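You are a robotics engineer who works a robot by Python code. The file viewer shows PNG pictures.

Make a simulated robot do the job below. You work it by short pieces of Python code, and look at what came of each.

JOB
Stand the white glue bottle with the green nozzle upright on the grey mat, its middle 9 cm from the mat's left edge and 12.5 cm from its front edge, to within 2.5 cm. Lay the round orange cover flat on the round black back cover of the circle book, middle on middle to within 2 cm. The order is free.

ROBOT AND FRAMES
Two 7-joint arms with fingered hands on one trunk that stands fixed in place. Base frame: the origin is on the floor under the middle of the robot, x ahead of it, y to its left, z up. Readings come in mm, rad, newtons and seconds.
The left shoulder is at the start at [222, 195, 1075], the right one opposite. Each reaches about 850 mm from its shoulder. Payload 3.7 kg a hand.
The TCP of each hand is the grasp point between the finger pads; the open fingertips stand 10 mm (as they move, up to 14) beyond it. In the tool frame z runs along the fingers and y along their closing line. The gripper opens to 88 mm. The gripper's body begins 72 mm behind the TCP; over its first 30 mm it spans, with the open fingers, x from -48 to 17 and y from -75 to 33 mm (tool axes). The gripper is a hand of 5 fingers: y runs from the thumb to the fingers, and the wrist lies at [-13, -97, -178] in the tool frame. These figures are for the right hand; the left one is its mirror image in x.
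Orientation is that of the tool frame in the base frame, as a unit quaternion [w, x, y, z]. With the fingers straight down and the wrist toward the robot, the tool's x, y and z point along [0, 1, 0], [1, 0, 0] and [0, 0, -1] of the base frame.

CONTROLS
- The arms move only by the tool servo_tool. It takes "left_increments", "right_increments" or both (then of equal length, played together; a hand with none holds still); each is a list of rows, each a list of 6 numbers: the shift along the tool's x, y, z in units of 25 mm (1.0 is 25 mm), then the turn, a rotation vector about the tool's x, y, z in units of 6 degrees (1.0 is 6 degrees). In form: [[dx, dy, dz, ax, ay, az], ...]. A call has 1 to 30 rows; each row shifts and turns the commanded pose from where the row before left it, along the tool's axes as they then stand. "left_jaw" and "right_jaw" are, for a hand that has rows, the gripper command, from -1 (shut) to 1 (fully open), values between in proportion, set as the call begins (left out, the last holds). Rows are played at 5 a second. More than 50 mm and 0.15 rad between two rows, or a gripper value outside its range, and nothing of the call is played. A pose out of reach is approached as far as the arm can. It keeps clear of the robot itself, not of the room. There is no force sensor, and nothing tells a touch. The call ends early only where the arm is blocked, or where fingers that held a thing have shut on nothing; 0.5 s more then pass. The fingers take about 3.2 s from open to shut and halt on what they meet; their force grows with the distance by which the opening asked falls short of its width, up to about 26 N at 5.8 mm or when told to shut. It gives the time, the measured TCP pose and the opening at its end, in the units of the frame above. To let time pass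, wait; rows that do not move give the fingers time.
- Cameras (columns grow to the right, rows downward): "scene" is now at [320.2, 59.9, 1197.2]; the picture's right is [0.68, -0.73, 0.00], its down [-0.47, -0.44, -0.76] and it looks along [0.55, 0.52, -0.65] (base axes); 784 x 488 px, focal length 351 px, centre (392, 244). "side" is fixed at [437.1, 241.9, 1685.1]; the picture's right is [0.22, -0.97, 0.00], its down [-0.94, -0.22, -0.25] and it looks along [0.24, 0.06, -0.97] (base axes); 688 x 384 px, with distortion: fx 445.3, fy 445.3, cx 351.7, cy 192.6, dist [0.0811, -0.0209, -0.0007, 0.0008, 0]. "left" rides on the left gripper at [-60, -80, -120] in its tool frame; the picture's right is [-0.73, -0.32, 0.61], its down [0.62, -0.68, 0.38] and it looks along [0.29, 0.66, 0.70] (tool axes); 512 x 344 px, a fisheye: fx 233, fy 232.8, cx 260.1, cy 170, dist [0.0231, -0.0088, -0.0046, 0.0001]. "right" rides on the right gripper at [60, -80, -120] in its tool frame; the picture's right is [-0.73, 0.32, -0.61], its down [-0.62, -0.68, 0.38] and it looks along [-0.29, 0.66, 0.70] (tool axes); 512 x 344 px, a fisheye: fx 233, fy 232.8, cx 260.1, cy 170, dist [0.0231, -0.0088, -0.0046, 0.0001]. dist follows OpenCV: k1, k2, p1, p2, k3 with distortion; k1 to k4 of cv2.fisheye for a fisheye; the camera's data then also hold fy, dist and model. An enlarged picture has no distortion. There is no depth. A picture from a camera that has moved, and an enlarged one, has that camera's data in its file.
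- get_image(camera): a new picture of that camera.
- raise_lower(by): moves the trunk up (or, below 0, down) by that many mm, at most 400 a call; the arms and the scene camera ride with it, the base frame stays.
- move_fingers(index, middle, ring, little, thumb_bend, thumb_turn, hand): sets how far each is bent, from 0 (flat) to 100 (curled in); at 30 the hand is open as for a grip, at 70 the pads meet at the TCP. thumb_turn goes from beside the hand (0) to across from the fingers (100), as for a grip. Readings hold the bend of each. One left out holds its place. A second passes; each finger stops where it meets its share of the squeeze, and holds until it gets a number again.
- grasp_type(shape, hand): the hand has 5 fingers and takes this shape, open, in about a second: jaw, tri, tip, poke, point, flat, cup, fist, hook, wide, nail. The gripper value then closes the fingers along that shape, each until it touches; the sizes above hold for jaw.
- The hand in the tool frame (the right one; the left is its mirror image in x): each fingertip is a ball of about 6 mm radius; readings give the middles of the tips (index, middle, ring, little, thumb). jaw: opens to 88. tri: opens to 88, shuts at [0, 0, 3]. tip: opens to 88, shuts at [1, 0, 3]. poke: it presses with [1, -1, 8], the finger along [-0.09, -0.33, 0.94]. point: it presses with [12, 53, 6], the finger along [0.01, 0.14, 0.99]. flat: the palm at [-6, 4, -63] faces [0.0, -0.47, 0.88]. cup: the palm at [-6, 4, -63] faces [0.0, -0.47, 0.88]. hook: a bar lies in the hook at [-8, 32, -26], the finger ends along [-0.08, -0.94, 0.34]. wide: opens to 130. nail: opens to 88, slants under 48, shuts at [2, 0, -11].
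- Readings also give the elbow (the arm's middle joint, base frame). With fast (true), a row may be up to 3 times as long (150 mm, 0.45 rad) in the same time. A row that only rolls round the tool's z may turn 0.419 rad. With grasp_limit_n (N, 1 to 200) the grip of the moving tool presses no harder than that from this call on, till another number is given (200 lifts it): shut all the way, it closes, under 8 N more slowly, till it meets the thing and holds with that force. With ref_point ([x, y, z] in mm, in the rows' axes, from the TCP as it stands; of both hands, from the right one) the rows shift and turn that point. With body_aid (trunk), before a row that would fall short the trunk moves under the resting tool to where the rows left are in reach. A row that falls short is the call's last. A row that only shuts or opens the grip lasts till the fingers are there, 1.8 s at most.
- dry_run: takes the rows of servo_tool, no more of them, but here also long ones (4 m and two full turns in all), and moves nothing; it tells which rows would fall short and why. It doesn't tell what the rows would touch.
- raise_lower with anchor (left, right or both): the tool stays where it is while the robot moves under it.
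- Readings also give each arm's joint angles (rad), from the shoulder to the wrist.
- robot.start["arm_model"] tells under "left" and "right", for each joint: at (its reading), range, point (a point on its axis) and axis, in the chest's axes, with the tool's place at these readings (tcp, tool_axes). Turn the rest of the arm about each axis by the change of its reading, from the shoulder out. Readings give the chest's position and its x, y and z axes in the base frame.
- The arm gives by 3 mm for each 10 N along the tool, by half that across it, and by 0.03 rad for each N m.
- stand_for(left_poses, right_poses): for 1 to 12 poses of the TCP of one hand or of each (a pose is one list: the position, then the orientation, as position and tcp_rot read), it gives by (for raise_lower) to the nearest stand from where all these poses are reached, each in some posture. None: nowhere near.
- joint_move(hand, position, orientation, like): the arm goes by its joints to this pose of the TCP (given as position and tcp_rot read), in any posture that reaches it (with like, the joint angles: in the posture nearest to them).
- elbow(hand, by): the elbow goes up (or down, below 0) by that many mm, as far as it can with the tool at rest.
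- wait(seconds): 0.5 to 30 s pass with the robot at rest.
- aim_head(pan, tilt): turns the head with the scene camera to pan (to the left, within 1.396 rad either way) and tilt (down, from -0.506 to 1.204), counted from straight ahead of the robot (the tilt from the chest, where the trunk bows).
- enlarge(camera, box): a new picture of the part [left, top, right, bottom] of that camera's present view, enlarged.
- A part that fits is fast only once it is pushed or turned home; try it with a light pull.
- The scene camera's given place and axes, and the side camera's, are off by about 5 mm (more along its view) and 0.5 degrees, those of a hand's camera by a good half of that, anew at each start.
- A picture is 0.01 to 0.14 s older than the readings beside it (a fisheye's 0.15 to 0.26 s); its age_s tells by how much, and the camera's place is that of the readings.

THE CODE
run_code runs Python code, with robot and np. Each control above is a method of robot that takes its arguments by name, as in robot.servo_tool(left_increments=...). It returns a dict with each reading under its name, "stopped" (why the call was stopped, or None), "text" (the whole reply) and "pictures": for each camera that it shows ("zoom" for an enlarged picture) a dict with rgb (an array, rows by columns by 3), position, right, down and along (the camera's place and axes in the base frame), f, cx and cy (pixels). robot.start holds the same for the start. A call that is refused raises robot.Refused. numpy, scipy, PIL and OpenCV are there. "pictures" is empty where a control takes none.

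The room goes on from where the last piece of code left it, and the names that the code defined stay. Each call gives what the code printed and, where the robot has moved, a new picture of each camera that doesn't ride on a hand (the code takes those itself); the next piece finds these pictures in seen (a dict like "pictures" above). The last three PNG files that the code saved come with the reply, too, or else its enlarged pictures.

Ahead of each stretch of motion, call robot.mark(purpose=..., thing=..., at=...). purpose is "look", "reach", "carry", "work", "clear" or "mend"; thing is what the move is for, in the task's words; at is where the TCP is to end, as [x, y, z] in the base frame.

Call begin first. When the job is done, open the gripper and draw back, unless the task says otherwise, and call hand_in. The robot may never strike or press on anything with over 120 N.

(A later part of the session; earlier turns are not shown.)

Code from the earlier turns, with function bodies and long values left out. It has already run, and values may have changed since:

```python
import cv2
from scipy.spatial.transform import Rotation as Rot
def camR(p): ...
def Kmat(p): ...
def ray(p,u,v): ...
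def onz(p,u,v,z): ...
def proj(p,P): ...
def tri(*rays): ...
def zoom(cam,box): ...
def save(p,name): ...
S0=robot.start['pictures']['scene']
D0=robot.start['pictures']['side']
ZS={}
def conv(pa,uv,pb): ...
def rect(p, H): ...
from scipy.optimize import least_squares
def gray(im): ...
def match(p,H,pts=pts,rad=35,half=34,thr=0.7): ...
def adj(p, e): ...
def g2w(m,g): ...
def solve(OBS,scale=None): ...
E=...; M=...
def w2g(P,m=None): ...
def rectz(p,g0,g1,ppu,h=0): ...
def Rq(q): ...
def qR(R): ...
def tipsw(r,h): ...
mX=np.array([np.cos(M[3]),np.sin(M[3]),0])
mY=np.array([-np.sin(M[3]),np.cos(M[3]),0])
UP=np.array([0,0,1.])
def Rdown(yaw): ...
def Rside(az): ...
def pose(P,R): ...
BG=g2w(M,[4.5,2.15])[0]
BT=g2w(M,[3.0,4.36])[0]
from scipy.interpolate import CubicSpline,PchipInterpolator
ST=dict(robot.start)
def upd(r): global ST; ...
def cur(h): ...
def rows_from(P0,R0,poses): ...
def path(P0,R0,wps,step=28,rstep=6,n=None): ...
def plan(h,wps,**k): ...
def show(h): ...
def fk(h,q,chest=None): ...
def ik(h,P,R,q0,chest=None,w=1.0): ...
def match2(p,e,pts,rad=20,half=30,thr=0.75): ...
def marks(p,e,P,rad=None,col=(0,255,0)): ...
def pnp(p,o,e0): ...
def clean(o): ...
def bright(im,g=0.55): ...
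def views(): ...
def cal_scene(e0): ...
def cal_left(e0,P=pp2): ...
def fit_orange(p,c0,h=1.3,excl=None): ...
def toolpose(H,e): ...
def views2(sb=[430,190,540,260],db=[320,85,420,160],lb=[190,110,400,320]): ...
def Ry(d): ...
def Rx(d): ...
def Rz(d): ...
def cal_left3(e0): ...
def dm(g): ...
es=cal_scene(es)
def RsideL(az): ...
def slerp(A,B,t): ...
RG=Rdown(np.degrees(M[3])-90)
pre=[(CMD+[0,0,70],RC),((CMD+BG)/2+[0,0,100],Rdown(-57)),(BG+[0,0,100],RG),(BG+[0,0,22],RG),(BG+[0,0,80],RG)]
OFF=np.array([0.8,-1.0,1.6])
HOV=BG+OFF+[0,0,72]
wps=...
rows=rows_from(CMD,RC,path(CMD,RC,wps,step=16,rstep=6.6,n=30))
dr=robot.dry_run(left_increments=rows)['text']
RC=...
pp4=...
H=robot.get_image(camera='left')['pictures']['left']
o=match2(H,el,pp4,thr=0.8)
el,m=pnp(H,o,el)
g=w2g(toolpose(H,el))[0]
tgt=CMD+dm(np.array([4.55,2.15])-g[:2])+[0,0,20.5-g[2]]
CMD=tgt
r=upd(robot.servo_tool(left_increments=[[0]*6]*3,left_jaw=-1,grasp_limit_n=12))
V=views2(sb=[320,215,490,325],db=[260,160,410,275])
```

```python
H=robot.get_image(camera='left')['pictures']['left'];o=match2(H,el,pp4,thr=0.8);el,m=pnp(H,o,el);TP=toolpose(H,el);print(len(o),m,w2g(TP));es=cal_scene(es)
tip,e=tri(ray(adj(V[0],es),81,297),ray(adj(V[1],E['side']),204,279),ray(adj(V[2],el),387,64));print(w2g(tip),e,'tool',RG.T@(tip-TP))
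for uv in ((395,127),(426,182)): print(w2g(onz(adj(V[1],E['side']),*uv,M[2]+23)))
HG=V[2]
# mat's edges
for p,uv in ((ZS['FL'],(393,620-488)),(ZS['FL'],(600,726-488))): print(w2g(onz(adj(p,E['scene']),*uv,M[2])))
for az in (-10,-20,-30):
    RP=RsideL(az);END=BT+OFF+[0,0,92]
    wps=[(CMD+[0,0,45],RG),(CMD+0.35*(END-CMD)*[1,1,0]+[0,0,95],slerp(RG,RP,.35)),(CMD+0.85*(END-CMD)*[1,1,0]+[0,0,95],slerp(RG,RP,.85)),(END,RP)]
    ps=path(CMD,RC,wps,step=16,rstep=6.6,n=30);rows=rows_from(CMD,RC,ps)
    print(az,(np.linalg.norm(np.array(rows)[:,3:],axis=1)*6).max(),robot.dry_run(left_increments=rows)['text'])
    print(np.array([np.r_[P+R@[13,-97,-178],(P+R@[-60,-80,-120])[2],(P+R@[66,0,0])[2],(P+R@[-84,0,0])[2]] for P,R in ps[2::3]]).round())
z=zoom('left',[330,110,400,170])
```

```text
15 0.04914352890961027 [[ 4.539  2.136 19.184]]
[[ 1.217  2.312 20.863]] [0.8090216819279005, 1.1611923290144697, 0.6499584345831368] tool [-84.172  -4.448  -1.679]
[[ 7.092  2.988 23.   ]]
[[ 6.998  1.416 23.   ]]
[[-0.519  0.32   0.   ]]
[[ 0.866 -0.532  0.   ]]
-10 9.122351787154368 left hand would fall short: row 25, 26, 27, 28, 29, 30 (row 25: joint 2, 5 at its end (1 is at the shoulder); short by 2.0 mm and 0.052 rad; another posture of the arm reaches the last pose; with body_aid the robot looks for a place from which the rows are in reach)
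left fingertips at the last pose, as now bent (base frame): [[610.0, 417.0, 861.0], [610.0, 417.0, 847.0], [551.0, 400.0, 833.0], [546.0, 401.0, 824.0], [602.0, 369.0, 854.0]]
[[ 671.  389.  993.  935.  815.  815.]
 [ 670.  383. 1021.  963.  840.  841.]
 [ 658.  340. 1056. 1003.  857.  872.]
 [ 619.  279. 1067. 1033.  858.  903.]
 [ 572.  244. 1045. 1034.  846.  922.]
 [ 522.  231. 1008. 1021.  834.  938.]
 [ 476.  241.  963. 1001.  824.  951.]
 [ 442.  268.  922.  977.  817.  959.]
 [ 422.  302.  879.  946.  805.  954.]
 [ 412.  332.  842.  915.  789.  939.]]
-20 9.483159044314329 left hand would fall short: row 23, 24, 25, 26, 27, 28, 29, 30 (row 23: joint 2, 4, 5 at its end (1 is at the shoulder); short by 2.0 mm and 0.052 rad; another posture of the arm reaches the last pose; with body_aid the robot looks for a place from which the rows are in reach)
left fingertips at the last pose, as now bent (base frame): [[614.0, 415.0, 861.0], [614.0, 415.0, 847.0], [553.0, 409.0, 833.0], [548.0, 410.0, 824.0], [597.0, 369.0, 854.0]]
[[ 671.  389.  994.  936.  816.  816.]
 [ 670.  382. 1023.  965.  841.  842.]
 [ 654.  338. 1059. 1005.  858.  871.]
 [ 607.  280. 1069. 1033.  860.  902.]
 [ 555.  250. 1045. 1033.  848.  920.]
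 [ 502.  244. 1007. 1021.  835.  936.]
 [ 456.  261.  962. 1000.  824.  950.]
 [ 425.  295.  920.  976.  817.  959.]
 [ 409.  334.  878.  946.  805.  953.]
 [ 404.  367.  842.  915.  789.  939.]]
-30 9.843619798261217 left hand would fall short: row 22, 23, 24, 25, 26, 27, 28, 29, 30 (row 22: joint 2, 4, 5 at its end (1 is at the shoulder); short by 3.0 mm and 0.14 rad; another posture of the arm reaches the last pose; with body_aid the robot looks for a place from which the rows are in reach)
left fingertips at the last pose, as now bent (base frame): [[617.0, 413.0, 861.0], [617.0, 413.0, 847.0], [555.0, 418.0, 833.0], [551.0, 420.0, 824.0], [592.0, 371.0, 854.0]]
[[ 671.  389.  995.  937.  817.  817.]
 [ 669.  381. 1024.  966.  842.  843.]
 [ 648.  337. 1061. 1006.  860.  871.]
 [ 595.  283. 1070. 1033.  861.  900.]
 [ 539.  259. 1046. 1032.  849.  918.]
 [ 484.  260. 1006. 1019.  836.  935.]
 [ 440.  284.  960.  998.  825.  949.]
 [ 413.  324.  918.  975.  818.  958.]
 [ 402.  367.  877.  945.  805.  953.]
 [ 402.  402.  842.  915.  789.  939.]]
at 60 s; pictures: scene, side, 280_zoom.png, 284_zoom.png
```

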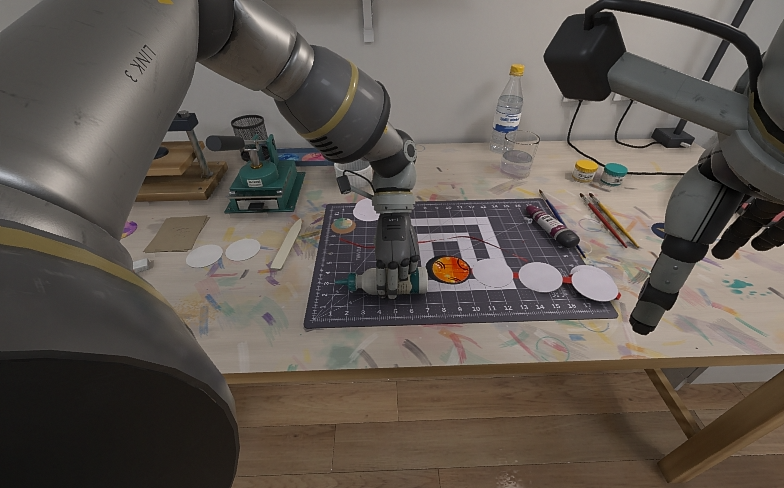

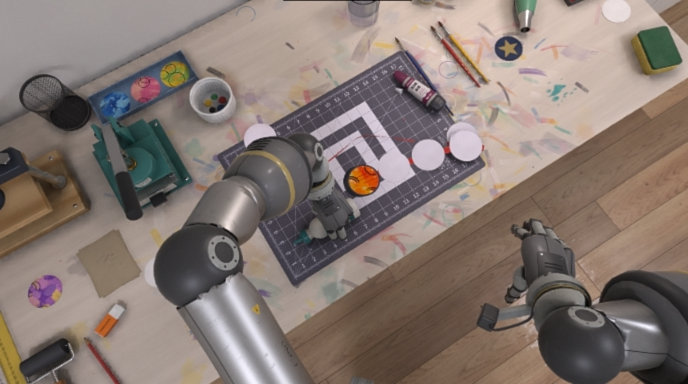

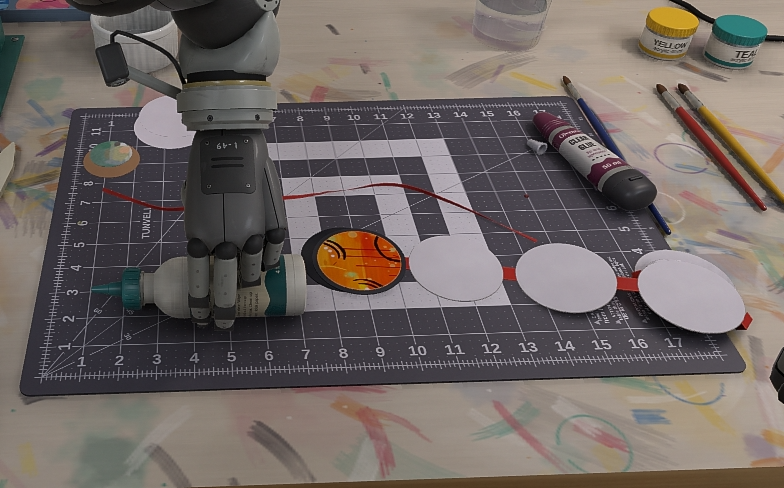

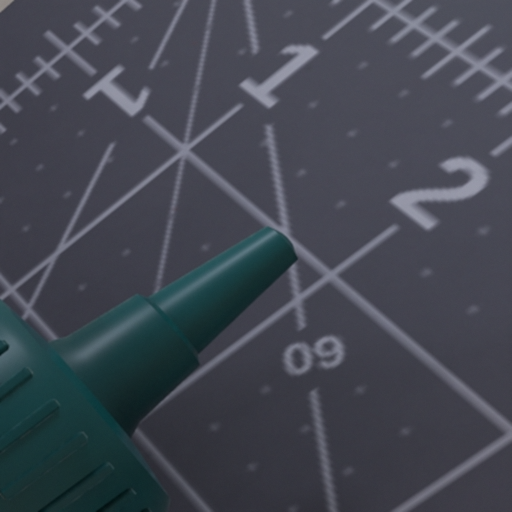

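```python
BT=g2w(M,[90/M[4]-0.52,125/M[4]-0.53])[0];print(BT)
q0=np.array(ST['left_joint angles'])
def Rzw(d): return Rz(d)
def ss(t): t=np.clip(t,0,1);return t
def mkpath(az,lead,n=30,hend=92):
    RP=RsideL(az);END=BT+OFF+[0,0,hend]-RP@np.array([0,-3,-2.5])
    Y=az-(np.degrees(M[3])+180)
    u=np.linspace(0,1,400);Ps=[];Rs=[]
    fz=PchipInterpolator([0,.12,.4,.8,1],[0,42,95,95,END[2]-CMD[2]]);fx=PchipInterpolator([0,.12,.4,.85,1],[0,0,.35,.95,1])
    for t in u:
        s=ss((t-.1)/.9);a=s+lead*s*(1-s);b=s-lead*s*(1-s)
        Rs.append(Rz(Y*a)@RG@Ry(-90*b));Ps.append(CMD+fx(t)*(END-CMD)*[1,1,0]+[0,0,fz(t)])
    d=[np.hypot(np.linalg.norm(Ps[i+1]-Ps[i])/22,np.degrees(Rot.from_matrix(Rs[i].T@Rs[i+1]).magnitude())/8) for i in range(399)]
    s=np.r_[0,np.cumsum(d)];w=np.minimum(1,np.minimum(np.arange(1,n+1),np.arange(n,0,-1))/2.5);t=np.cumsum(w)/w.sum()
    idx=np.minimum(np.searchsorted(s,t*s[-1]),399);return [(Ps[i],Rs[i]) for i in idx]
for az in (10,0,-10,-20):
    for lead in (0,0.3,0.6,0.9):
        ps=mkpath(az,lead);rows=rows_from(CMD,RC,ps)
        assert np.allclose(ps[-1][1],RsideL(az),atol=1e-6)
        print(az,lead,(np.linalg.norm(np.array(rows)[:,3:],axis=1)*6).max().round(1),robot.dry_run(left_increments=rows)['text'].split('left fingertips')[0][:130].strip())
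```

```text
[604.83  398.258 761.669]
10 0 6.4 every row is in reach
10 0.3 6.4 every row is in reach
10 0.6 6.6 every row is in reach
10 0.9 6.9 every row is in reach
0 0 6.8 left hand would fall short: row 29 (row 29: joint 2, 5 at its end (1 is at the shoulder); short by 4.0 mm and 0.087 rad; another p
0 0.3 6.8 left hand would fall short: row 28, 29 (row 28: joint 2, 5 at its end (1 is at the shoulder); short by 5.0 mm and 0.07 rad; anothe
0 0.6 6.9 left hand would fall short: row 28, 29 (row 28: joint 2, 5 at its end (1 is at the shoulder); short by 6.0 mm and 0.105 rad; anoth
0 0.9 7.1 left hand would fall short: row 27, 28, 29 (row 27: joint 2, 5 at its end (1 is at the shoulder); short by 7.0 mm and 0.122 rad; a
-10 0 6.7 left hand would fall short: row 27, 28, 29 (row 27: joint 2, 5 at its end (1 is at the shoulder); short by 5.0 mm and 0.122 rad; a
-10 0.3 7.2 left hand would fall short: row 27, 28, 29 (row 27: joint 2, 5 at its end (1 is at the shoulder); short by 6.0 mm and 0.105 rad; a
-10 0.6 7.3 left hand would fall short: row 26, 27, 28, 29 (row 26: joint 2, 5 at its end (1 is at the shoulder); short by 5.0 mm and 0.122 ra
-10 0.9 7.5 left hand would fall short: row 25, 26, 27, 28, 29 (row 25: joint 5 at its end (1 is at the shoulder); short by 2.0 mm and 0.105 r
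-20 0 7.0 left hand would fall short: row 26, 27, 28, 29 (row 26: joint 2, 5 at its end (1 is at the shoulder); short by 4.0 mm and 0.122 ra
-20 0.3 7.4 left hand would fall short: row 25, 26, 27, 28, 29 (row 25: joint 2, 5 at its end (1 is at the shoulder); short by 3.0 mm and 0.07
-20 0.6 7.5 left hand would fall short: row 25, 26, 27, 28, 29 (row 25: joint 2, 5 at its end (1 is at the shoulder); short by 4.0 mm and 0.14
-20 0.9 7.8 left hand would fall short: row 24, 25, 26, 27, 28, 29 (row 24: joint 5 at its end (1 is at the shoulder); short by 2.0 mm and 0.0
at 60 s; pictures: scene, side
```

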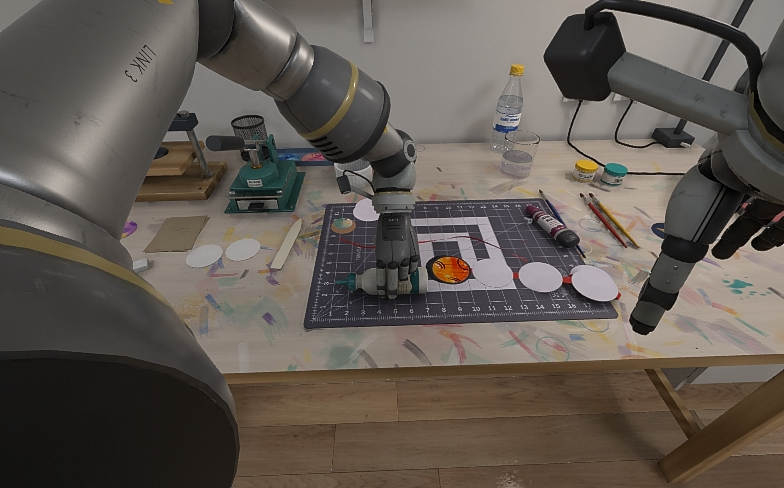

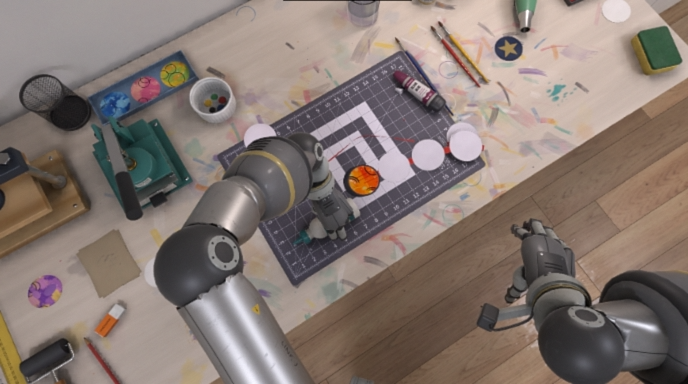

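```python
def ik_e(P,R,q0,ez):
    def res(q):
        p,r,pt=fk('left',q);return np.r_[p-P,200*Rot.from_matrix(R.T@r).as_rotvec(),0.3*(pt[3][2]-ez)]
    s=least_squares(res,q0);return s.x,np.linalg.norm(s.fun)
for az in (20,10,0,-20,-45):
    q=np.array([-0.7,2.4,0.3,2.2,-2.8,2.0,1.5])
    for ez in (1070,1030,980,920,860):
        q,e=ik_e(BT+[0,0,66],RsideL(az),q,ez);print(az,ez,q,round(e,1),fk('left',q)[2][3].round())
for az in (20,15,10,5):
    ps=mkpath(az,0,hend=64);print(az,robot.dry_run(left_increments=rows_from(CMD,RC,ps))['text'].split('left fingertips')[0][:150].strip())
```

```text
20 1070 [-0.849  2.361  0.403  2.132 -2.878  2.154  1.238] 0.0 [ 469.  420. 1070.]
20 1030 [-1.054  2.153  0.719  2.132 -3.182  2.183  0.923] 0.0 [ 419.  462. 1030.]
20 980 [-1.485  2.012  1.258  2.132 -3.487  2.131  0.605] 0.0 [362. 483. 980.]
20 920 [-2.128  2.031  2.017  2.132 -3.77   1.991  0.308] 0.0 [300. 481. 920.]
20 860 [-2.534  2.218  2.546  2.132 -3.988  1.788  0.074] 0.0 [243. 450. 860.]
10 1070 [-0.835  2.256  0.347  2.175 -3.181  2.084  1.122] 0.0 [ 443.  446. 1070.]
10 1030 [-1.077  2.03   0.711  2.175 -3.452  2.035  0.812] 0.0 [ 383.  484. 1030.]
10 980 [-1.686  1.899  1.438  2.175 -3.688  1.918  0.534] 0.0 [320. 500. 980.]
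10 920 [-2.445  1.993  2.326  2.175 -3.89   1.732  0.282] 0.0 [254. 489. 920.]
10 860 [-2.758  2.237  2.775  2.175 -4.04   1.503  0.071] 0.0 [198. 450. 860.]
0 1070 [-0.811  2.119  0.301  2.19  -3.487  1.948  1.002] 0.0 [ 406.  474. 1070.]
0 1030 [-1.133  1.885  0.757  2.19  -3.697  1.823  0.732] 0.0 [ 339.  505. 1030.]
0 980 [-2.116  1.809  1.871  2.191 -3.861  1.652  0.5  ] 0.0 [272. 511. 980.]
0 920 [-2.792  2.009  2.69   2.191 -3.991  1.432  0.28 ] 0.0 [207. 491. 920.]
0 860 [-2.949  2.291  3.001  2.191 -4.076  1.186  0.075] 0.0 [156. 442. 860.]
-20 1070 [-0.663  1.814  0.192  2.138 -4.002  1.491  0.912] 0.0 [ 313.  516. 1070.]
-20 1030 [-2.142  1.636  1.819  2.138 -4.097  1.283  0.748] 0.0 [ 248.  525. 1030.]
-20 980 [-3.167  1.851  2.998  2.138 -4.161  1.056  0.586] 0.0 [188. 513. 980.]
-20 920 [-3.196  2.129  3.202  2.138 -4.188  0.8    0.396] 0.0 [136. 478. 920.]
-20 860 [-3.14   2.409  3.338  2.138 -4.129  0.541  0.141] 0.0 [104. 422. 860.]
-45 1070 [ 0.062  1.644 -0.431  1.935 -4.598  1.007  1.265] 0.0 [ 252.  528. 1070.]
-45 1030 [ 2.68   1.716 -2.884  1.935 -4.73   0.78   1.251] 0.0 [ 200.  525. 1030.]
-45 980 [ 2.893  1.936 -2.917  1.935 -4.914  0.54   1.294] 0.0 [155. 508. 980.]
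-45 920 [ 3.03   2.178 -2.846  1.935 -5.324  0.291  1.557] 0.0 [121. 473. 920.]
-45 860 [ 3.16   2.42  -2.747  1.935 -6.623  0.192  2.711] 0.0 [107. 423. 860.]
20 left hand would fall short: row 29 (row 29: joint 2, 6 at its end (1 is at the shoulder); short by 9.0 mm and 0.07 rad; another posture of the arm rea
15 left hand would fall short: row 29 (row 29: joint 2, 6 at its end (1 is at the shoulder); short by 5.0 mm and 0.035 rad; another posture of the arm re
10 left hand would fall short: row 30 (row 30: joint 2, 5, 6 at its end (1 is at the shoulder); short by 4.0 mm and 0.035 rad; another posture of the arm
5 left hand would fall short: row 29 (row 29: joint 2, 5, 6 at its end (1 is at the shoulder); short by 5.0 mm and 0.052 rad; another posture of the arm
at 60 s; pictures: scene, side
```

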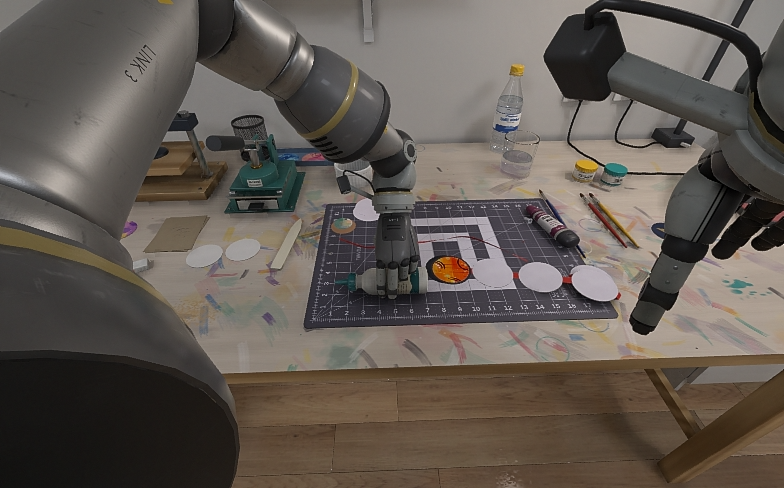

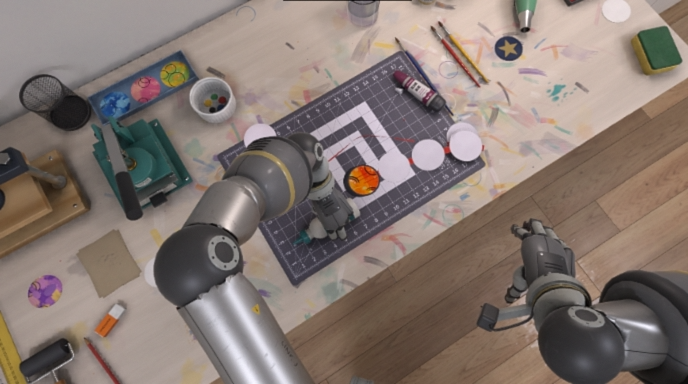

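```python
HND=np.array([504,627,960.]);HND2=tri(ray(adj(S0,E['scene']),262,143),ray(adj(D0,E['side']),107,125));print(HND2)
def mkpath2(az,n=30,hend=84):
    RP=RsideL(az);END=BT+OFF+[0,0,hend]-RP@np.array([0,-3,-2.5])
    q1,_=ik_e(END,RP,np.array([0.06,1.64,-0.43,1.94,1.68,1.0,1.27]),1105)
    qa,_=ik('left',CMD,RG,q0)
    u=np.linspace(0,1,400);Ps=[];Rs=[]
    fz=PchipInterpolator([0,.12,.4,.8,1],[0,42,85,85,END[2]-CMD[2]]);fx=PchipInterpolator([0,.12,.5,.9,1],[0,0,.1,.93,1])
    for t in u:
        s=ss((t-.1)/.9);U,_,Vt=np.linalg.svd(fk('left',qa+s*(q1-qa))[1])
        Rs.append(U@Vt);Ps.append(CMD+fx(t)*(END-CMD)*[1,1,0]+[0,0,fz(t)])
    Rs[-1]=RP
    d=[np.hypot(np.linalg.norm(Ps[i+1]-Ps[i])/24,np.degrees(Rot.from_matrix(Rs[i].T@Rs[i+1]).magnitude())/8) for i in range(399)]
    s=np.r_[0,np.cumsum(d)];w=np.minimum(1,np.minimum(np.arange(1,n+1),np.arange(n,0,-1))/2.5);t=np.cumsum(w)/w.sum()
    idx=np.minimum(np.searchsorted(s,t*s[-1]),399);idx[-1]=399;return [(Ps[i],Rs[i]) for i in idx]
for az in (-40,-50,-60):
    ps=mkpath2(az);rows=rows_from(CMD,RC,ps)
    print(az,(np.linalg.norm(np.array(rows)[:,3:],axis=1)*6).max().round(1),robot.dry_run(left_increments=rows)['text'].split('left fingertips')[0][:150].strip())
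    print('   low:',robot.dry_run(left_increments=rows_from(CMD,RC,mkpath2(az,hend=60)))['text'].split('left fingertips')[0][:150].strip())
    q=q0.copy()
    for i,(P,R) in enumerate(ps):
        q,e=ik('left',P,R,q,w=5);pt=fk('left',q)[2];cam=P+R@[-60,-80,-120]
        fa=min(np.linalg.norm(pt[3]+k*(pt[5]-pt[3])-HND) for k in np.linspace(0,1,10))
        if i%3==2: print(q.round(2),'el',pt[3].round(),'wr',pt[5].round(),'cam',cam.round(),'d',round(fa),round(np.linalg.norm(cam-HND)),'bot/noz z',round((P+R@[65,0,0])[2]),round((P+R@[-84,0,0])[2]))
```

```text
(array([669.168, 797.906, 851.897]), [4.602906352774981, 4.602906352775018])
-40 7.4 every row is in reach
   low: every row is in reach
[-0.32  2.32  0.29  1.56 -0.38  1.28  0.77] el [ 428.  432. 1188.] wr [ 671.  398. 1000.] cam [605. 432. 943.] d 254 220 bot/noz z 826 826
[-0.33  2.23  0.3   1.47 -0.18  1.39  0.88] el [ 412.  453. 1172.] wr [666. 446. 997.] cam [587. 451. 946.] d 217 195 bot/noz z 847 849
[-0.35  2.12  0.31  1.42  0.02  1.43  1.02] el [ 390.  473. 1153.] wr [646. 490. 980.] cam [564. 463. 942.] d 172 175 bot/noz z 859 872
[-0.38  2.01  0.3   1.43  0.22  1.4   1.15] el [ 365.  492. 1130.] wr [612. 520. 947.] cam [537. 466. 928.] d 128 167 bot/noz z 855 888
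[-0.4   1.89  0.29  1.48  0.4   1.32  1.25] el [ 334.  508. 1108.] wr [569. 535. 910.] cam [511. 461. 914.] d 99 172 bot/noz z 843 903
[-0.4   1.76  0.27  1.55  0.58  1.21  1.35] el [ 297.  520. 1086.] wr [524. 540. 878.] cam [489. 457. 906.] d 103 180 bot/noz z 831 919
[-0.36  1.6   0.27  1.64  0.71  1.05  1.45] el [ 252.  527. 1059.] wr [484. 533. 855.] cam [475. 452. 904.] d 133 186 bot/noz z 820 933
[-0.37  1.41  0.35  1.77  0.84  0.81  1.52] el [ 201.  525. 1027.] wr [449. 511. 843.] cam [467. 444. 907.] d 171 194 bot/noz z 810 944
[-0.28  1.21  0.33  1.92  1.13  0.55  1.38] el [156. 510. 986.] wr [422. 472. 835.] cam [464. 427. 907.] d 215 211 bot/noz z 794 940
[-0.13  0.96  0.33  2.03  1.5   0.27  1.02] el [117. 472. 921.] wr [411. 438. 835.] cam [466. 414. 907.] d 245 223 bot/noz z 782 931
-50 7.1 every row is in reach
   low: every row is in reach
[-0.31  2.32  0.28  1.57 -0.39  1.27  0.77] el [ 429.  432. 1189.] wr [ 670.  395. 1001.] cam [605. 431. 943.] d 256 221 bot/noz z 825 825
[-0.3   2.24  0.28  1.5  -0.21  1.35  0.91] el [ 410.  452. 1178.] wr [ 664.  440. 1003.] cam [585. 447. 951.] d 222 198 bot/noz z 847 850
[-0.29  2.14  0.27  1.47 -0.03  1.37  1.06] el [ 388.  471. 1164.] wr [644. 479. 993.] cam [562. 456. 953.] d 184 181 bot/noz z 858 873
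[-0.29  2.03  0.24  1.48  0.14  1.32  1.21] el [ 362.  490. 1145.] wr [614. 510. 967.] cam [538. 459. 944.] d 140 172 bot/noz z 854 889
[-0.28  1.91  0.21  1.52  0.3   1.23  1.34] el [ 331.  507. 1123.] wr [575. 529. 934.] cam [515. 456. 932.] d 106 174 bot/noz z 843 903
[-0.24  1.77  0.17  1.57  0.44  1.13  1.47] el [ 296.  520. 1098.] wr [535. 540. 904.] cam [497. 456. 924.] d 95 175 bot/noz z 831 919
[-0.14  1.56  0.17  1.62  0.45  0.97  1.67] el [ 245.  528. 1055.] wr [498. 542. 879.] cam [485. 458. 921.] d 111 174 bot/noz z 820 933
[-0.24  1.37  0.34  1.71  0.48  0.76  1.84] el [ 198.  523. 1016.] wr [465. 530. 862.] cam [478. 457. 920.] d 143 177 bot/noz z 810 944
[-0.22  1.21  0.35  1.83  0.64  0.53  1.86] el [160. 509. 981.] wr [436. 500. 844.] cam [473. 447. 913.] d 185 188 bot/noz z 794 940
[-0.15  1.04  0.34  1.92  0.75  0.31  1.84] el [131. 487. 941.] wr [421. 471. 835.] cam [471. 438. 907.] d 216 199 bot/noz z 782 931
-60 6.9 every row is in reach
   low: every row is in reach
[-0.31  2.33  0.28  1.57 -0.4   1.27  0.77] el [ 429.  431. 1190.] wr [ 670.  394. 1001.] cam [605. 430. 943.] d 257 222 bot/noz z 825 825
[-0.29  2.25  0.27  1.51 -0.22  1.33  0.93] el [ 412.  448. 1183.] wr [ 665.  434. 1006.] cam [586. 443. 955.] d 229 202 bot/noz z 845 851
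[-0.27  2.17  0.25  1.48 -0.06  1.35  1.09] el [ 392.  465. 1173.] wr [ 649.  471. 1001.] cam [566. 451. 961.] d 195 187 bot/noz z 856 875
[-0.26  2.08  0.22  1.48  0.1   1.31  1.25] el [ 371.  483. 1157.] wr [623. 502. 979.] cam [545. 454. 955.] d 156 178 bot/noz z 852 891
[-0.25  1.97  0.18  1.51  0.25  1.24  1.4 ] el [ 346.  499. 1138.] wr [590. 523. 950.] cam [526. 454. 946.] d 118 175 bot/noz z 841 906
[-0.23  1.86  0.13  1.53  0.39  1.17  1.54] el [ 317.  512. 1118.] wr [554. 541. 922.] cam [511. 459. 939.] d 93 169 bot/noz z 830 921
[-0.15  1.75  0.06  1.56  0.51  1.08  1.68] el [ 286.  522. 1096.] wr [520. 551. 897.] cam [501. 467. 934.] d 90 162 bot/noz z 819 934
[ 0.07  1.71 -0.23  1.63  0.75  1.01  1.73] el [ 268.  525. 1092.] wr [487. 548. 875.] cam [492. 471. 930.] d 110 159 bot/noz z 810 945
[ 0.14  1.71 -0.41  1.72  1.08  0.97  1.68] el [ 263.  526. 1092.] wr [455. 526. 850.] cam [485. 467. 918.] d 147 166 bot/noz z 794 940
[ 0.16  1.69 -0.47  1.8   1.31  0.94  1.64] el [ 258.  527. 1085.] wr [437. 502. 835.] cam [480. 461. 907.] d 175 176 bot/noz z 782 931
at 60 s; pictures: scene, side
```

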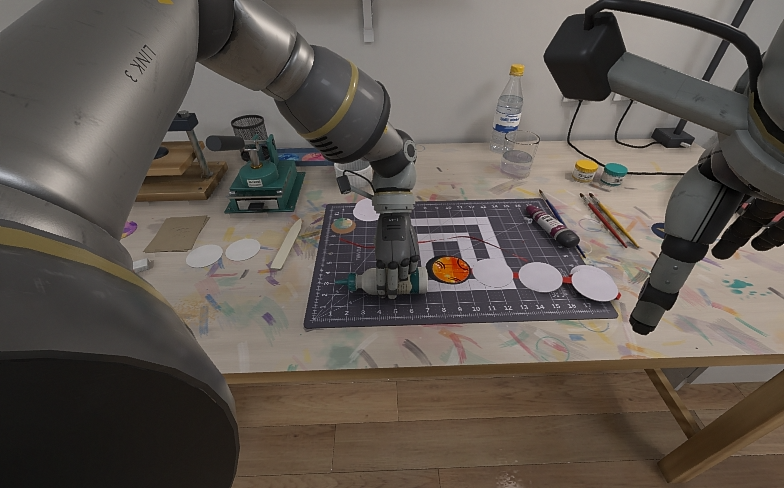

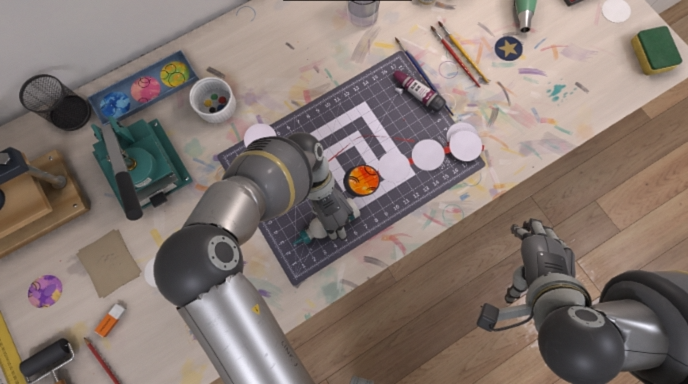

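```python
def mkpath3(az,n=30,hend=95):
    RP=RsideL(az);END=BT+OFF+[0,0,hend]-RP@np.array([0,-3,-2.5])
    q1,_=ik_e(END,RP,np.array([0.06,1.64,-0.43,1.94,1.68,1.0,1.27]),1115)
    qa,_=ik('left',CMD,RG,q0)
    u=np.linspace(0,1,400);Ps=[];Rs=[]
    fz=PchipInterpolator([0,.12,.4,.8,1],[0,42,88,90,END[2]-CMD[2]]);fx=PchipInterpolator([0,.12,.5,.75,1],[0,0,-.3,.05,1])
    for t in u:
        s=ss((t-.1)/.9);U,_,Vt=np.linalg.svd(fk('left',qa+s*(q1-qa))[1])
        Rs.append(U@Vt);Ps.append(CMD+fx(t)*(END-CMD)*[1,1,0]+[0,0,fz(t)])
    Rs[-1]=RP
    d=[np.hypot(np.linalg.norm(Ps[i+1]-Ps[i])/24,np.degrees(Rot.from_matrix(Rs[i].T@Rs[i+1]).magnitude())/8) for i in range(399)]
    s=np.r_[0,np.cumsum(d)];w=np.minimum(1,np.minimum(np.arange(1,n+1),np.arange(n,0,-1))/2.5);t=np.cumsum(w)/w.sum()
    idx=np.minimum(np.searchsorted(s,t*s[-1]),399);idx[-1]=399;return [(Ps[i],Rs[i]) for i in idx]
AZ=-45;ps=mkpath3(AZ);rows=rows_from(CMD,RC,ps)
q=q0.copy();dmin=1e9
for P,R in ps:
    q,e=ik('left',P,R,q,w=5);pt=fk('left',q)[2];dmin=min(dmin,min(np.linalg.norm(pt[3]+k*(pt[5]-pt[3])-HND) for k in np.linspace(0,1,10)))
dr=robot.dry_run(left_increments=rows)['text'];mx=(np.linalg.norm(np.array(rows)[:,3:],axis=1)*6).max();print(dmin,mx,dr)
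assert 'every row' in dr and dmin>118 and mx<8.5
robot.mark(purpose='carry',thing='white glue bottle with the green nozzle',at=[float(x) for x in ps[-1][0]-[0,0,31]])
r=upd(robot.servo_tool(left_increments=rows));show('left')
if not r['stopped']: CMD,RC=ps[-1]
V=views2(sb=[260,160,490,330],db=[190,130,400,290])
```

```text
120.14959319541774 7.535188910311014 every row is in reach
left fingertips at the last pose, as now bent (base frame): [[626.0, 410.0, 864.0], [626.0, 410.0, 850.0], [568.0, 430.0, 836.0], [564.0, 433.0, 827.0], [591.0, 375.0, 857.0]]
t 66.2 stopped None left [609.4 397.4 859.1] z [ 0.709 -0.705 -0.003] y [ 0.705  0.709 -0.003] open 33.6 bend [57.0, 56.0, 100.0, 100.0, 55.0, 100.0]
 tips [[-6.9, 21.1, 2.3], [8.0, 21.3, 3.2], [21.3, -4.1, -54.8], [30.7, -4.3, -60.6], [-0.8, -28.1, 1.9]] 
 q [-0.091, 0.895, 0.405, 2.004, 0.703, 0.14, 1.805] elbow [112.9, 463.7, 907.8] trunk [-103.0, 313.0]
at 66 s; pictures: scene, side, a.png, b.png, c.png
```

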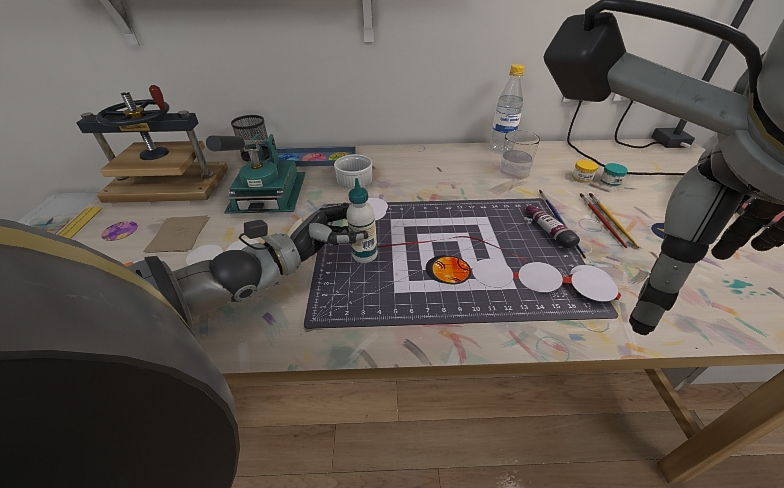

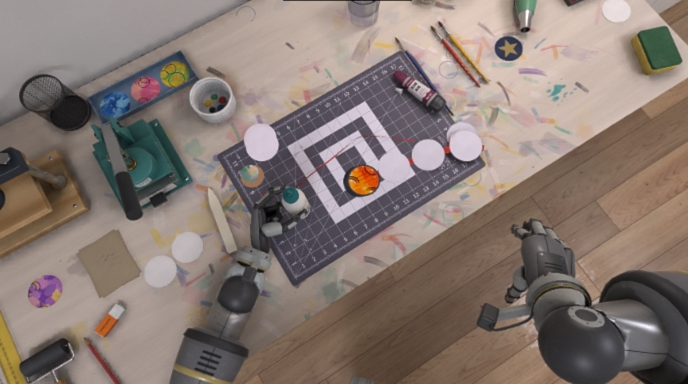

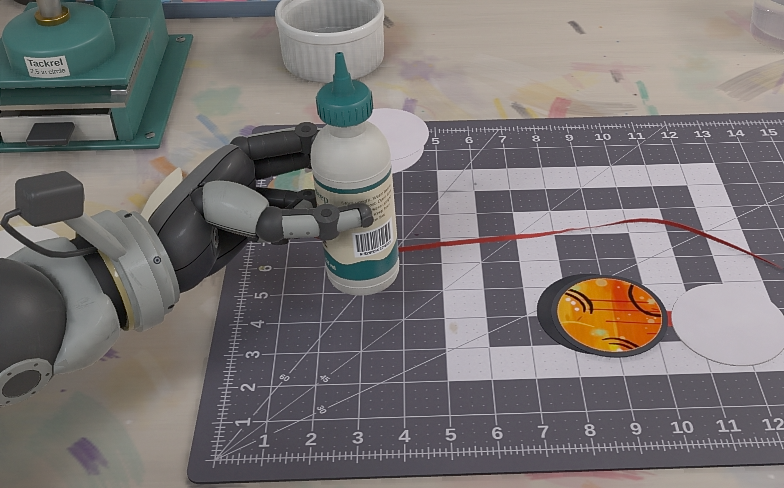

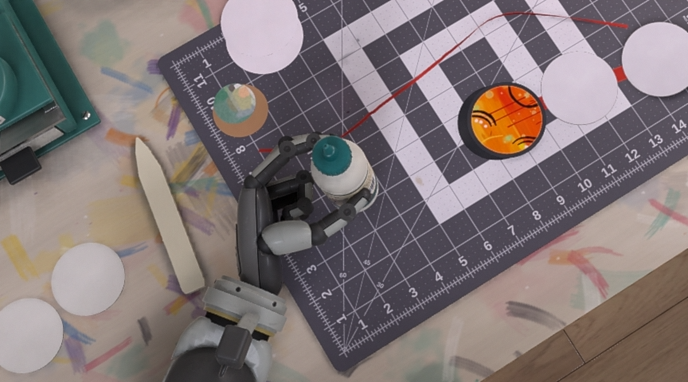

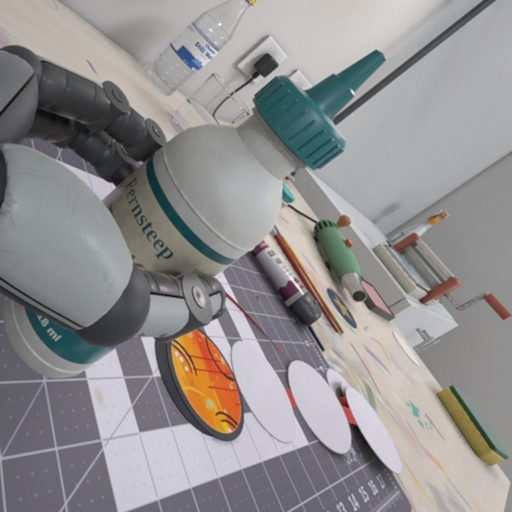

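```python
pp5=[(4,3),(5,3.7),(4,4),(7,1),(8,1),(9,1),(10,1),(8,2),(9,2),(10,2),(5,0.5),(6,0.5),(7,0.5),(3,0.5),(4,0.5),(2,4),(3,4),(1,4),(11,1),(12,1)]
H=robot.get_image(camera='left')['pictures']['left'];o=match2(H,el,pp5,thr=0.75);el,m=pnp(H,o,el);TP=toolpose(H,el);print(len(o),m,w2g(TP));es=cal_scene(es)
cams=[adj(V[0],es),adj(V[1],E['side']),adj(V[2],el)]
tip,e=tri(ray(cams[0],340,54),ray(cams[1],328,151),ray(cams[2],381,55));print(w2g(tip),e,'tool',RC.T@(tip-TP))
def ring(tip,ax,d,rad):
    a=np.cross(ax,[1,0,0]);a/=np.linalg.norm(a);b=np.cross(ax,a);t=np.linspace(0,2*np.pi,720)
    return tip-d*ax+rad*(np.outer(np.cos(t),a)+np.outer(np.sin(t),b))
def res(x):
    ax=UP+x[0]*mX+x[1]*mY;ax/=np.linalg.norm(ax);r=[]
    for c,uvs in ((cams[0],[(362,294),(327,274),(398,270),(340,289),(385,288)]),(cams[2],[(55,378),(20,356),(5,325),(85,369)])):
        uv=proj(c,ring(tip,ax,x[2],21.5));r+=[cv2.pointPolygonTest(uv.astype(np.float32),(float(u),float(v)),True) for u,v in uvs]
    return r
s=least_squares(res,[0.01,0.01,146],diff_step=1e-2);print(np.degrees(s.x[:2]),s.x[2],s.fun)
ax=UP+s.x[0]*mX+s.x[1]*mY;ax/=np.linalg.norm(ax);bot=tip-148.5*ax;print('bottom',w2g(bot),'target',w2g(BT))
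q=np.array(ST['left_joint angles']);print(fk('left',q)[2].round())
q2,e=ik('left',CMD-[0,0,32],RC,q,w=5);print(fk('left',q2)[2].round())
```

```text
3 0.019917389727325485 [[ 3.647  5.966 99.791]]
[[  2.763   4.765 184.45 ]] [10.213475716833903, 16.30189965850477, 24.762283419768437] tool [-84.659 -30.5   -22.292]
[-6.125 -1.419] 157.49166306348224 [ -8.327 -16.408   7.312 -13.109  -3.225   0.967  12.651   6.772  -6.549]
bottom [[ 3.386  4.909 36.836]] target [[3.033 4.404 0.   ]]
[[ 223.  125. 1075.]
 [ 223.  195. 1075.]
 [ 181.  273. 1028.]
 [ 112.  462.  907.]
 [ 209.  476.  875.]
 [ 415.  454.  846.]
 [ 469.  447.  845.]]
[[ 223.  125. 1075.]
 [ 223.  195. 1075.]
 [ 183.  272. 1025.]
 [ 118.  458.  898.]
 [ 212.  473.  858.]
 [ 415.  455.  814.]
 [ 470.  447.  814.]]
at 66 s; pictures: 322_zoom.png
```

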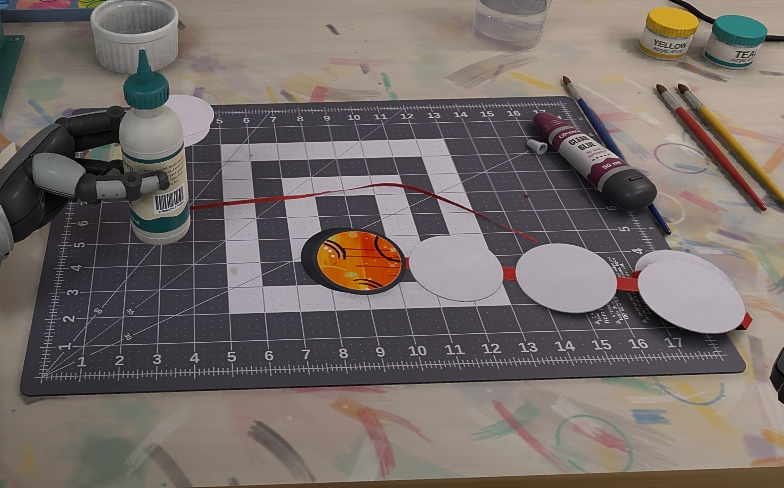

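```python
a=zoom('scene',[310,172,420,268]);b=zoom('side',[265,175,325,230])
cams=[adj(V[0],es),adj(V[1],E['side'])]
tip,e=tri(ray(cams[0],340,54),ray(cams[1],328,151));print(w2g(tip),e)
for p,e_,nm in ((a,es,'a.png'),(b,E['side'],'b.png')):
    im=p['rgb'].copy()
    for d,rad in ((0,1.8),(23,13.5),(72,22.2),(146.5,21.8)):
        cv2.polylines(im,[proj(adj(p,e_),ring(tip,UP,d,rad)).round().astype(np.int32)],True,(255,0,255),1)
    save(im,nm)
```

```text
[[  3.001   4.148 183.494]] [0.49253338184422774, 0.49253338184421935]
at 66 s; pictures: a.png, b.png
```

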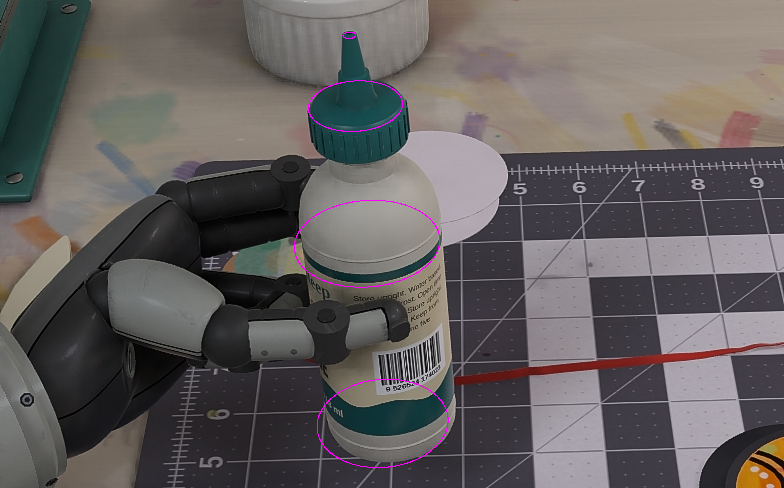

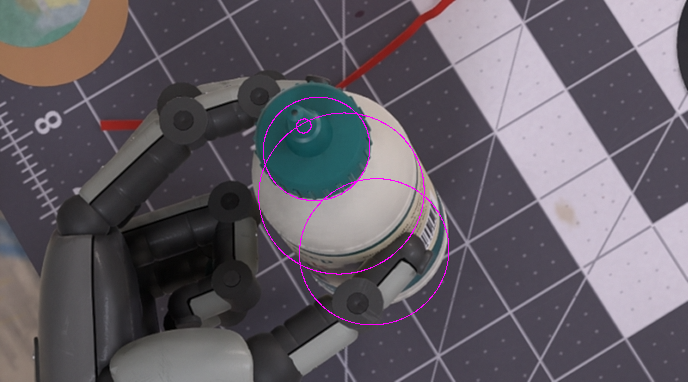

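```python
ca,cb_=adj(a,es),adj(b,E['side'])
tip,e=tri(ray(ca,349,33),ray(cb_,294,112));print(w2g(tip),e)
def res(x):
    ax=UP+x[0]*mX+x[1]*mY;ax/=np.linalg.norm(ax);r=[]
    for c,uvs in ((ca,[(392,462),(328,430),(455,416),(352,454),(432,451)]),(cb_,[(447,245),(438,272),(415,293)])):
        uv=proj(c,ring(tip,ax,x[2],21.5));r+=[cv2.pointPolygonTest(uv.astype(np.float32),(float(u),float(v)),True) for u,v in uvs]
    return r+[(x[2]-146)*1.0]
s=least_squares(res,[0.01,0.01,146],diff_step=1e-2);print(np.degrees(s.x[:2]),s.x[2],s.fun)
ax=UP+s.x[0]*mX+s.x[1]*mY;ax/=np.linalg.norm(ax);bot=tip-148.5*ax;print('bottom',w2g(bot),'target',w2g(BT))
```

```text
[[  2.99    4.34  181.303]] [0.08147329123517998, 0.0814732912354121]
[-1.236  0.111] 146.837033184259 [-0.228 -0.496  0.542  0.976 -1.175  0.415 -1.021  0.894  0.837]
bottom [[ 3.116  4.328 32.838]] target [[3.033 4.404 0.   ]]
at 66 s; pictures: none, as the robot has not moved
```

```python
Rc=Rot.from_rotvec(np.radians(1.0)*mY).as_matrix()
print(Rc@ax)
bot2=CMD+Rc@(bot-CMD)
tgt=CMD+(BT-bot2)*[1,1,0]+[0,0,-33];RT=Rc@RC
rows=rows_from(CMD,RC,path(CMD,RC,[(tgt+[0,0,5],RT)],n=5)+[(tgt+[0,0,2.2],RT),(tgt,RT)])
dr=robot.dry_run(left_increments=rows)['text'];assert 'every row' in dr
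r=upd(robot.servo_tool(left_increments=rows));show('left');print(tgt)
if not r['stopped']: CMD,RC=tgt,RT
V=views2(sb=[260,170,490,340],db=[190,130,400,290])
b=zoom('side',[265,175,325,230]);save(b,'b.png')
```

```text
[-0.002  0.004  1.   ]
t 67.9 stopped None left [610.1 399.8 825.6] z [ 0.708 -0.706 -0.023] y [ 0.706  0.708 -0.   ] open 33.6 bend [56.0, 56.0, 100.0, 100.0, 55.0, 100.0]
 tips [[-6.9, 21.1, 2.3], [8.0, 21.3, 3.2], [21.3, -4.1, -54.8], [30.7, -4.3, -60.6], [-0.8, -28.1, 1.9]] 
 q [-0.049, 0.895, 0.314, 1.925, 0.682, 0.202, 1.782] elbow [117.8, 460.2, 900.7] trunk [-103.0, 313.0]
[610.156 399.681 825.269]
at 68 s; pictures: scene, side, a.png, c.png, b.png
```

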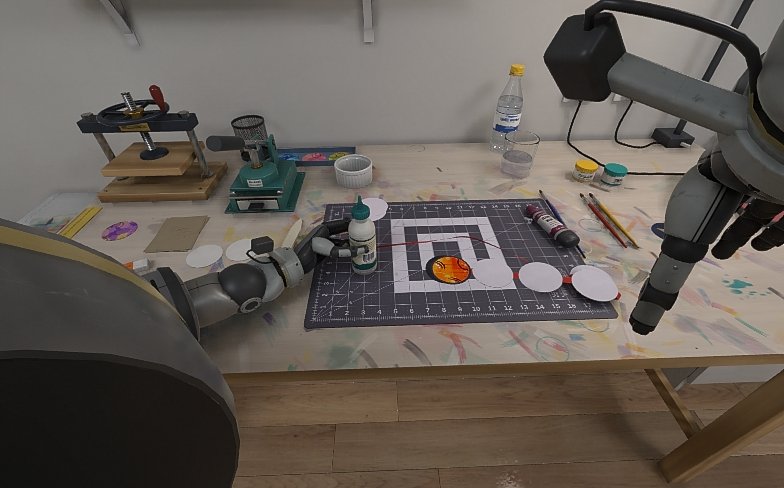

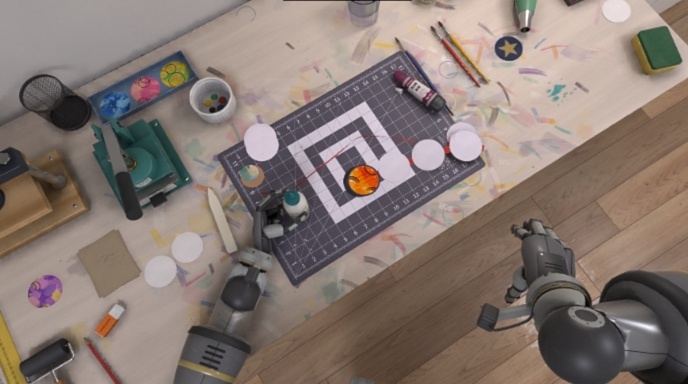

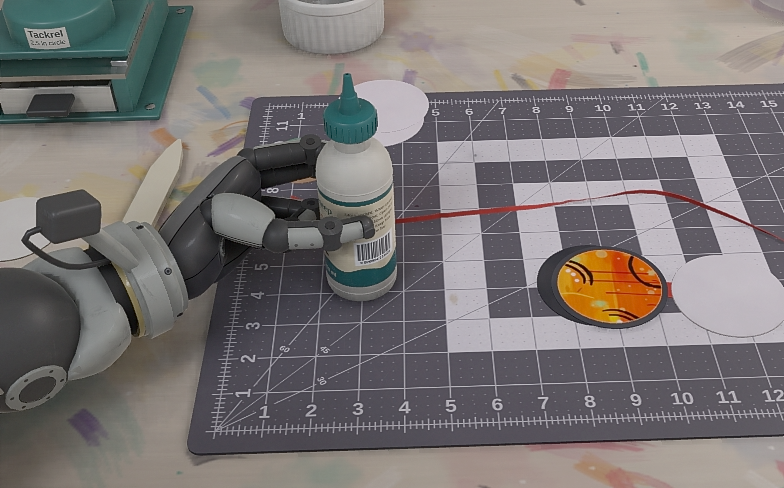

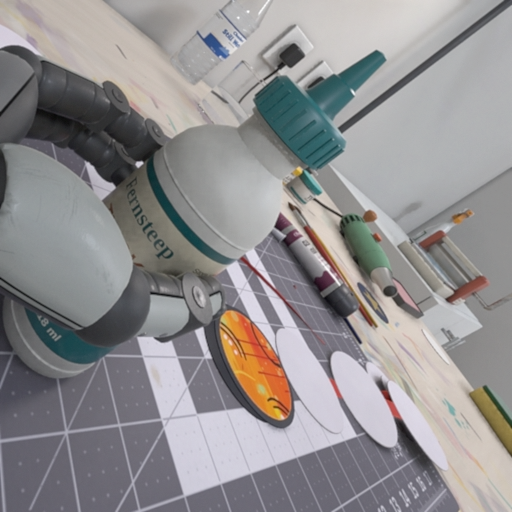

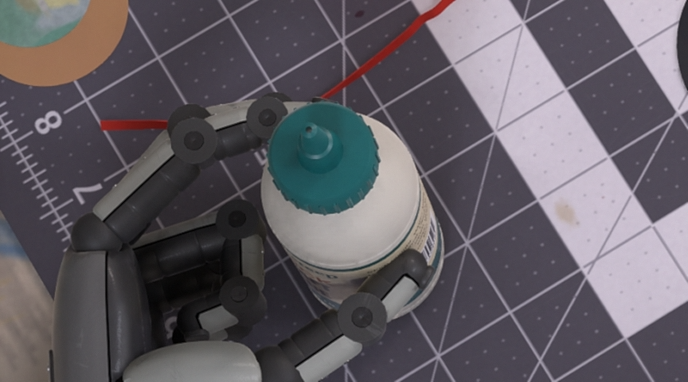

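```python
es=cal_scene(es)
tip,e=tri(ray(adj(V[0],es),347,74),ray(adj(b,E['side']),309,128));g=w2g(tip)[0];print(g,e)
assert g[2]<151
zb=-RC[:,2]*[1,1,0]
END=CMD+95*zb+[0,0,100]
rows=rows_from(CMD,RC,path(CMD,RC,[(CMD+45*zb+[0,0,18],RC),(END,RC)],step=18))
dr=robot.dry_run(left_increments=rows)['text'];print(dr);assert 'every row' in dr
robot.mark(purpose='clear',thing='white glue bottle with the green nozzle',at=[float(x) for x in END])
r=upd(robot.servo_tool(left_increments=[[0]*6],left_jaw=80/44-1));show('left')
assert ST['left_opening']>62
r=upd(robot.servo_tool(left_increments=rows,left_jaw=1));show('left');CMD=END
a=zoom('scene',[310,180,530,310]);b=zoom('side',[265,150,395,235]);c=zoom('scene',[415,245,490,292])
```

```text
[  3.048   4.493 149.568] [0.08392064038077532, 0.08392064038064269]
every row is in reach
left fingertips at the last pose, as now bent (base frame): [[560.0, 479.0, 932.0], [560.0, 479.0, 916.0], [501.0, 503.0, 905.0], [497.0, 506.0, 895.0], [524.0, 445.0, 925.0]]
t 69.9 stopped None left [610.9 398.4 824.9] z [ 0.708 -0.706 -0.025] y [ 0.706  0.708 -0.001] open 80.4 bend [33.0, 34.0, 95.0, 97.0, 33.0, 98.0]
 tips [[-6.7, 45.5, 3.9], [8.1, 46.0, 3.7], [21.0, -6.5, -47.1], [30.9, -5.6, -52.7], [0.4, -47.4, 1.9]] 
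 q [-0.049, 0.895, 0.312, 1.925, 0.682, 0.201, 1.782] elbow [117.8, 460.2, 900.7] trunk [-103.0, 313.0]
t 72.7 stopped None left [542.  466.6 923. ] z [ 0.708 -0.706 -0.024] y [ 0.706  0.708 -0.004] open 81.3 bend [30.0, 30.0, 95.0, 96.0, 34.0, 98.0]
 tips [[-6.8, 50.2, 2.1], [8.4, 50.1, 2.8], [21.0, -6.5, -47.1], [29.7, -6.3, -52.2], [-0.5, -50.2, 1.2]] 
 q [-0.719, 0.963, 0.955, 2.046, 0.688, 0.342, 2.087] elbow [59.0, 480.5, 1019.7] trunk [-103.0, 313.0]
at 73 s; pictures: scene, side, 336_zoom.png, 337_zoom.png, 338_zoom.png
```

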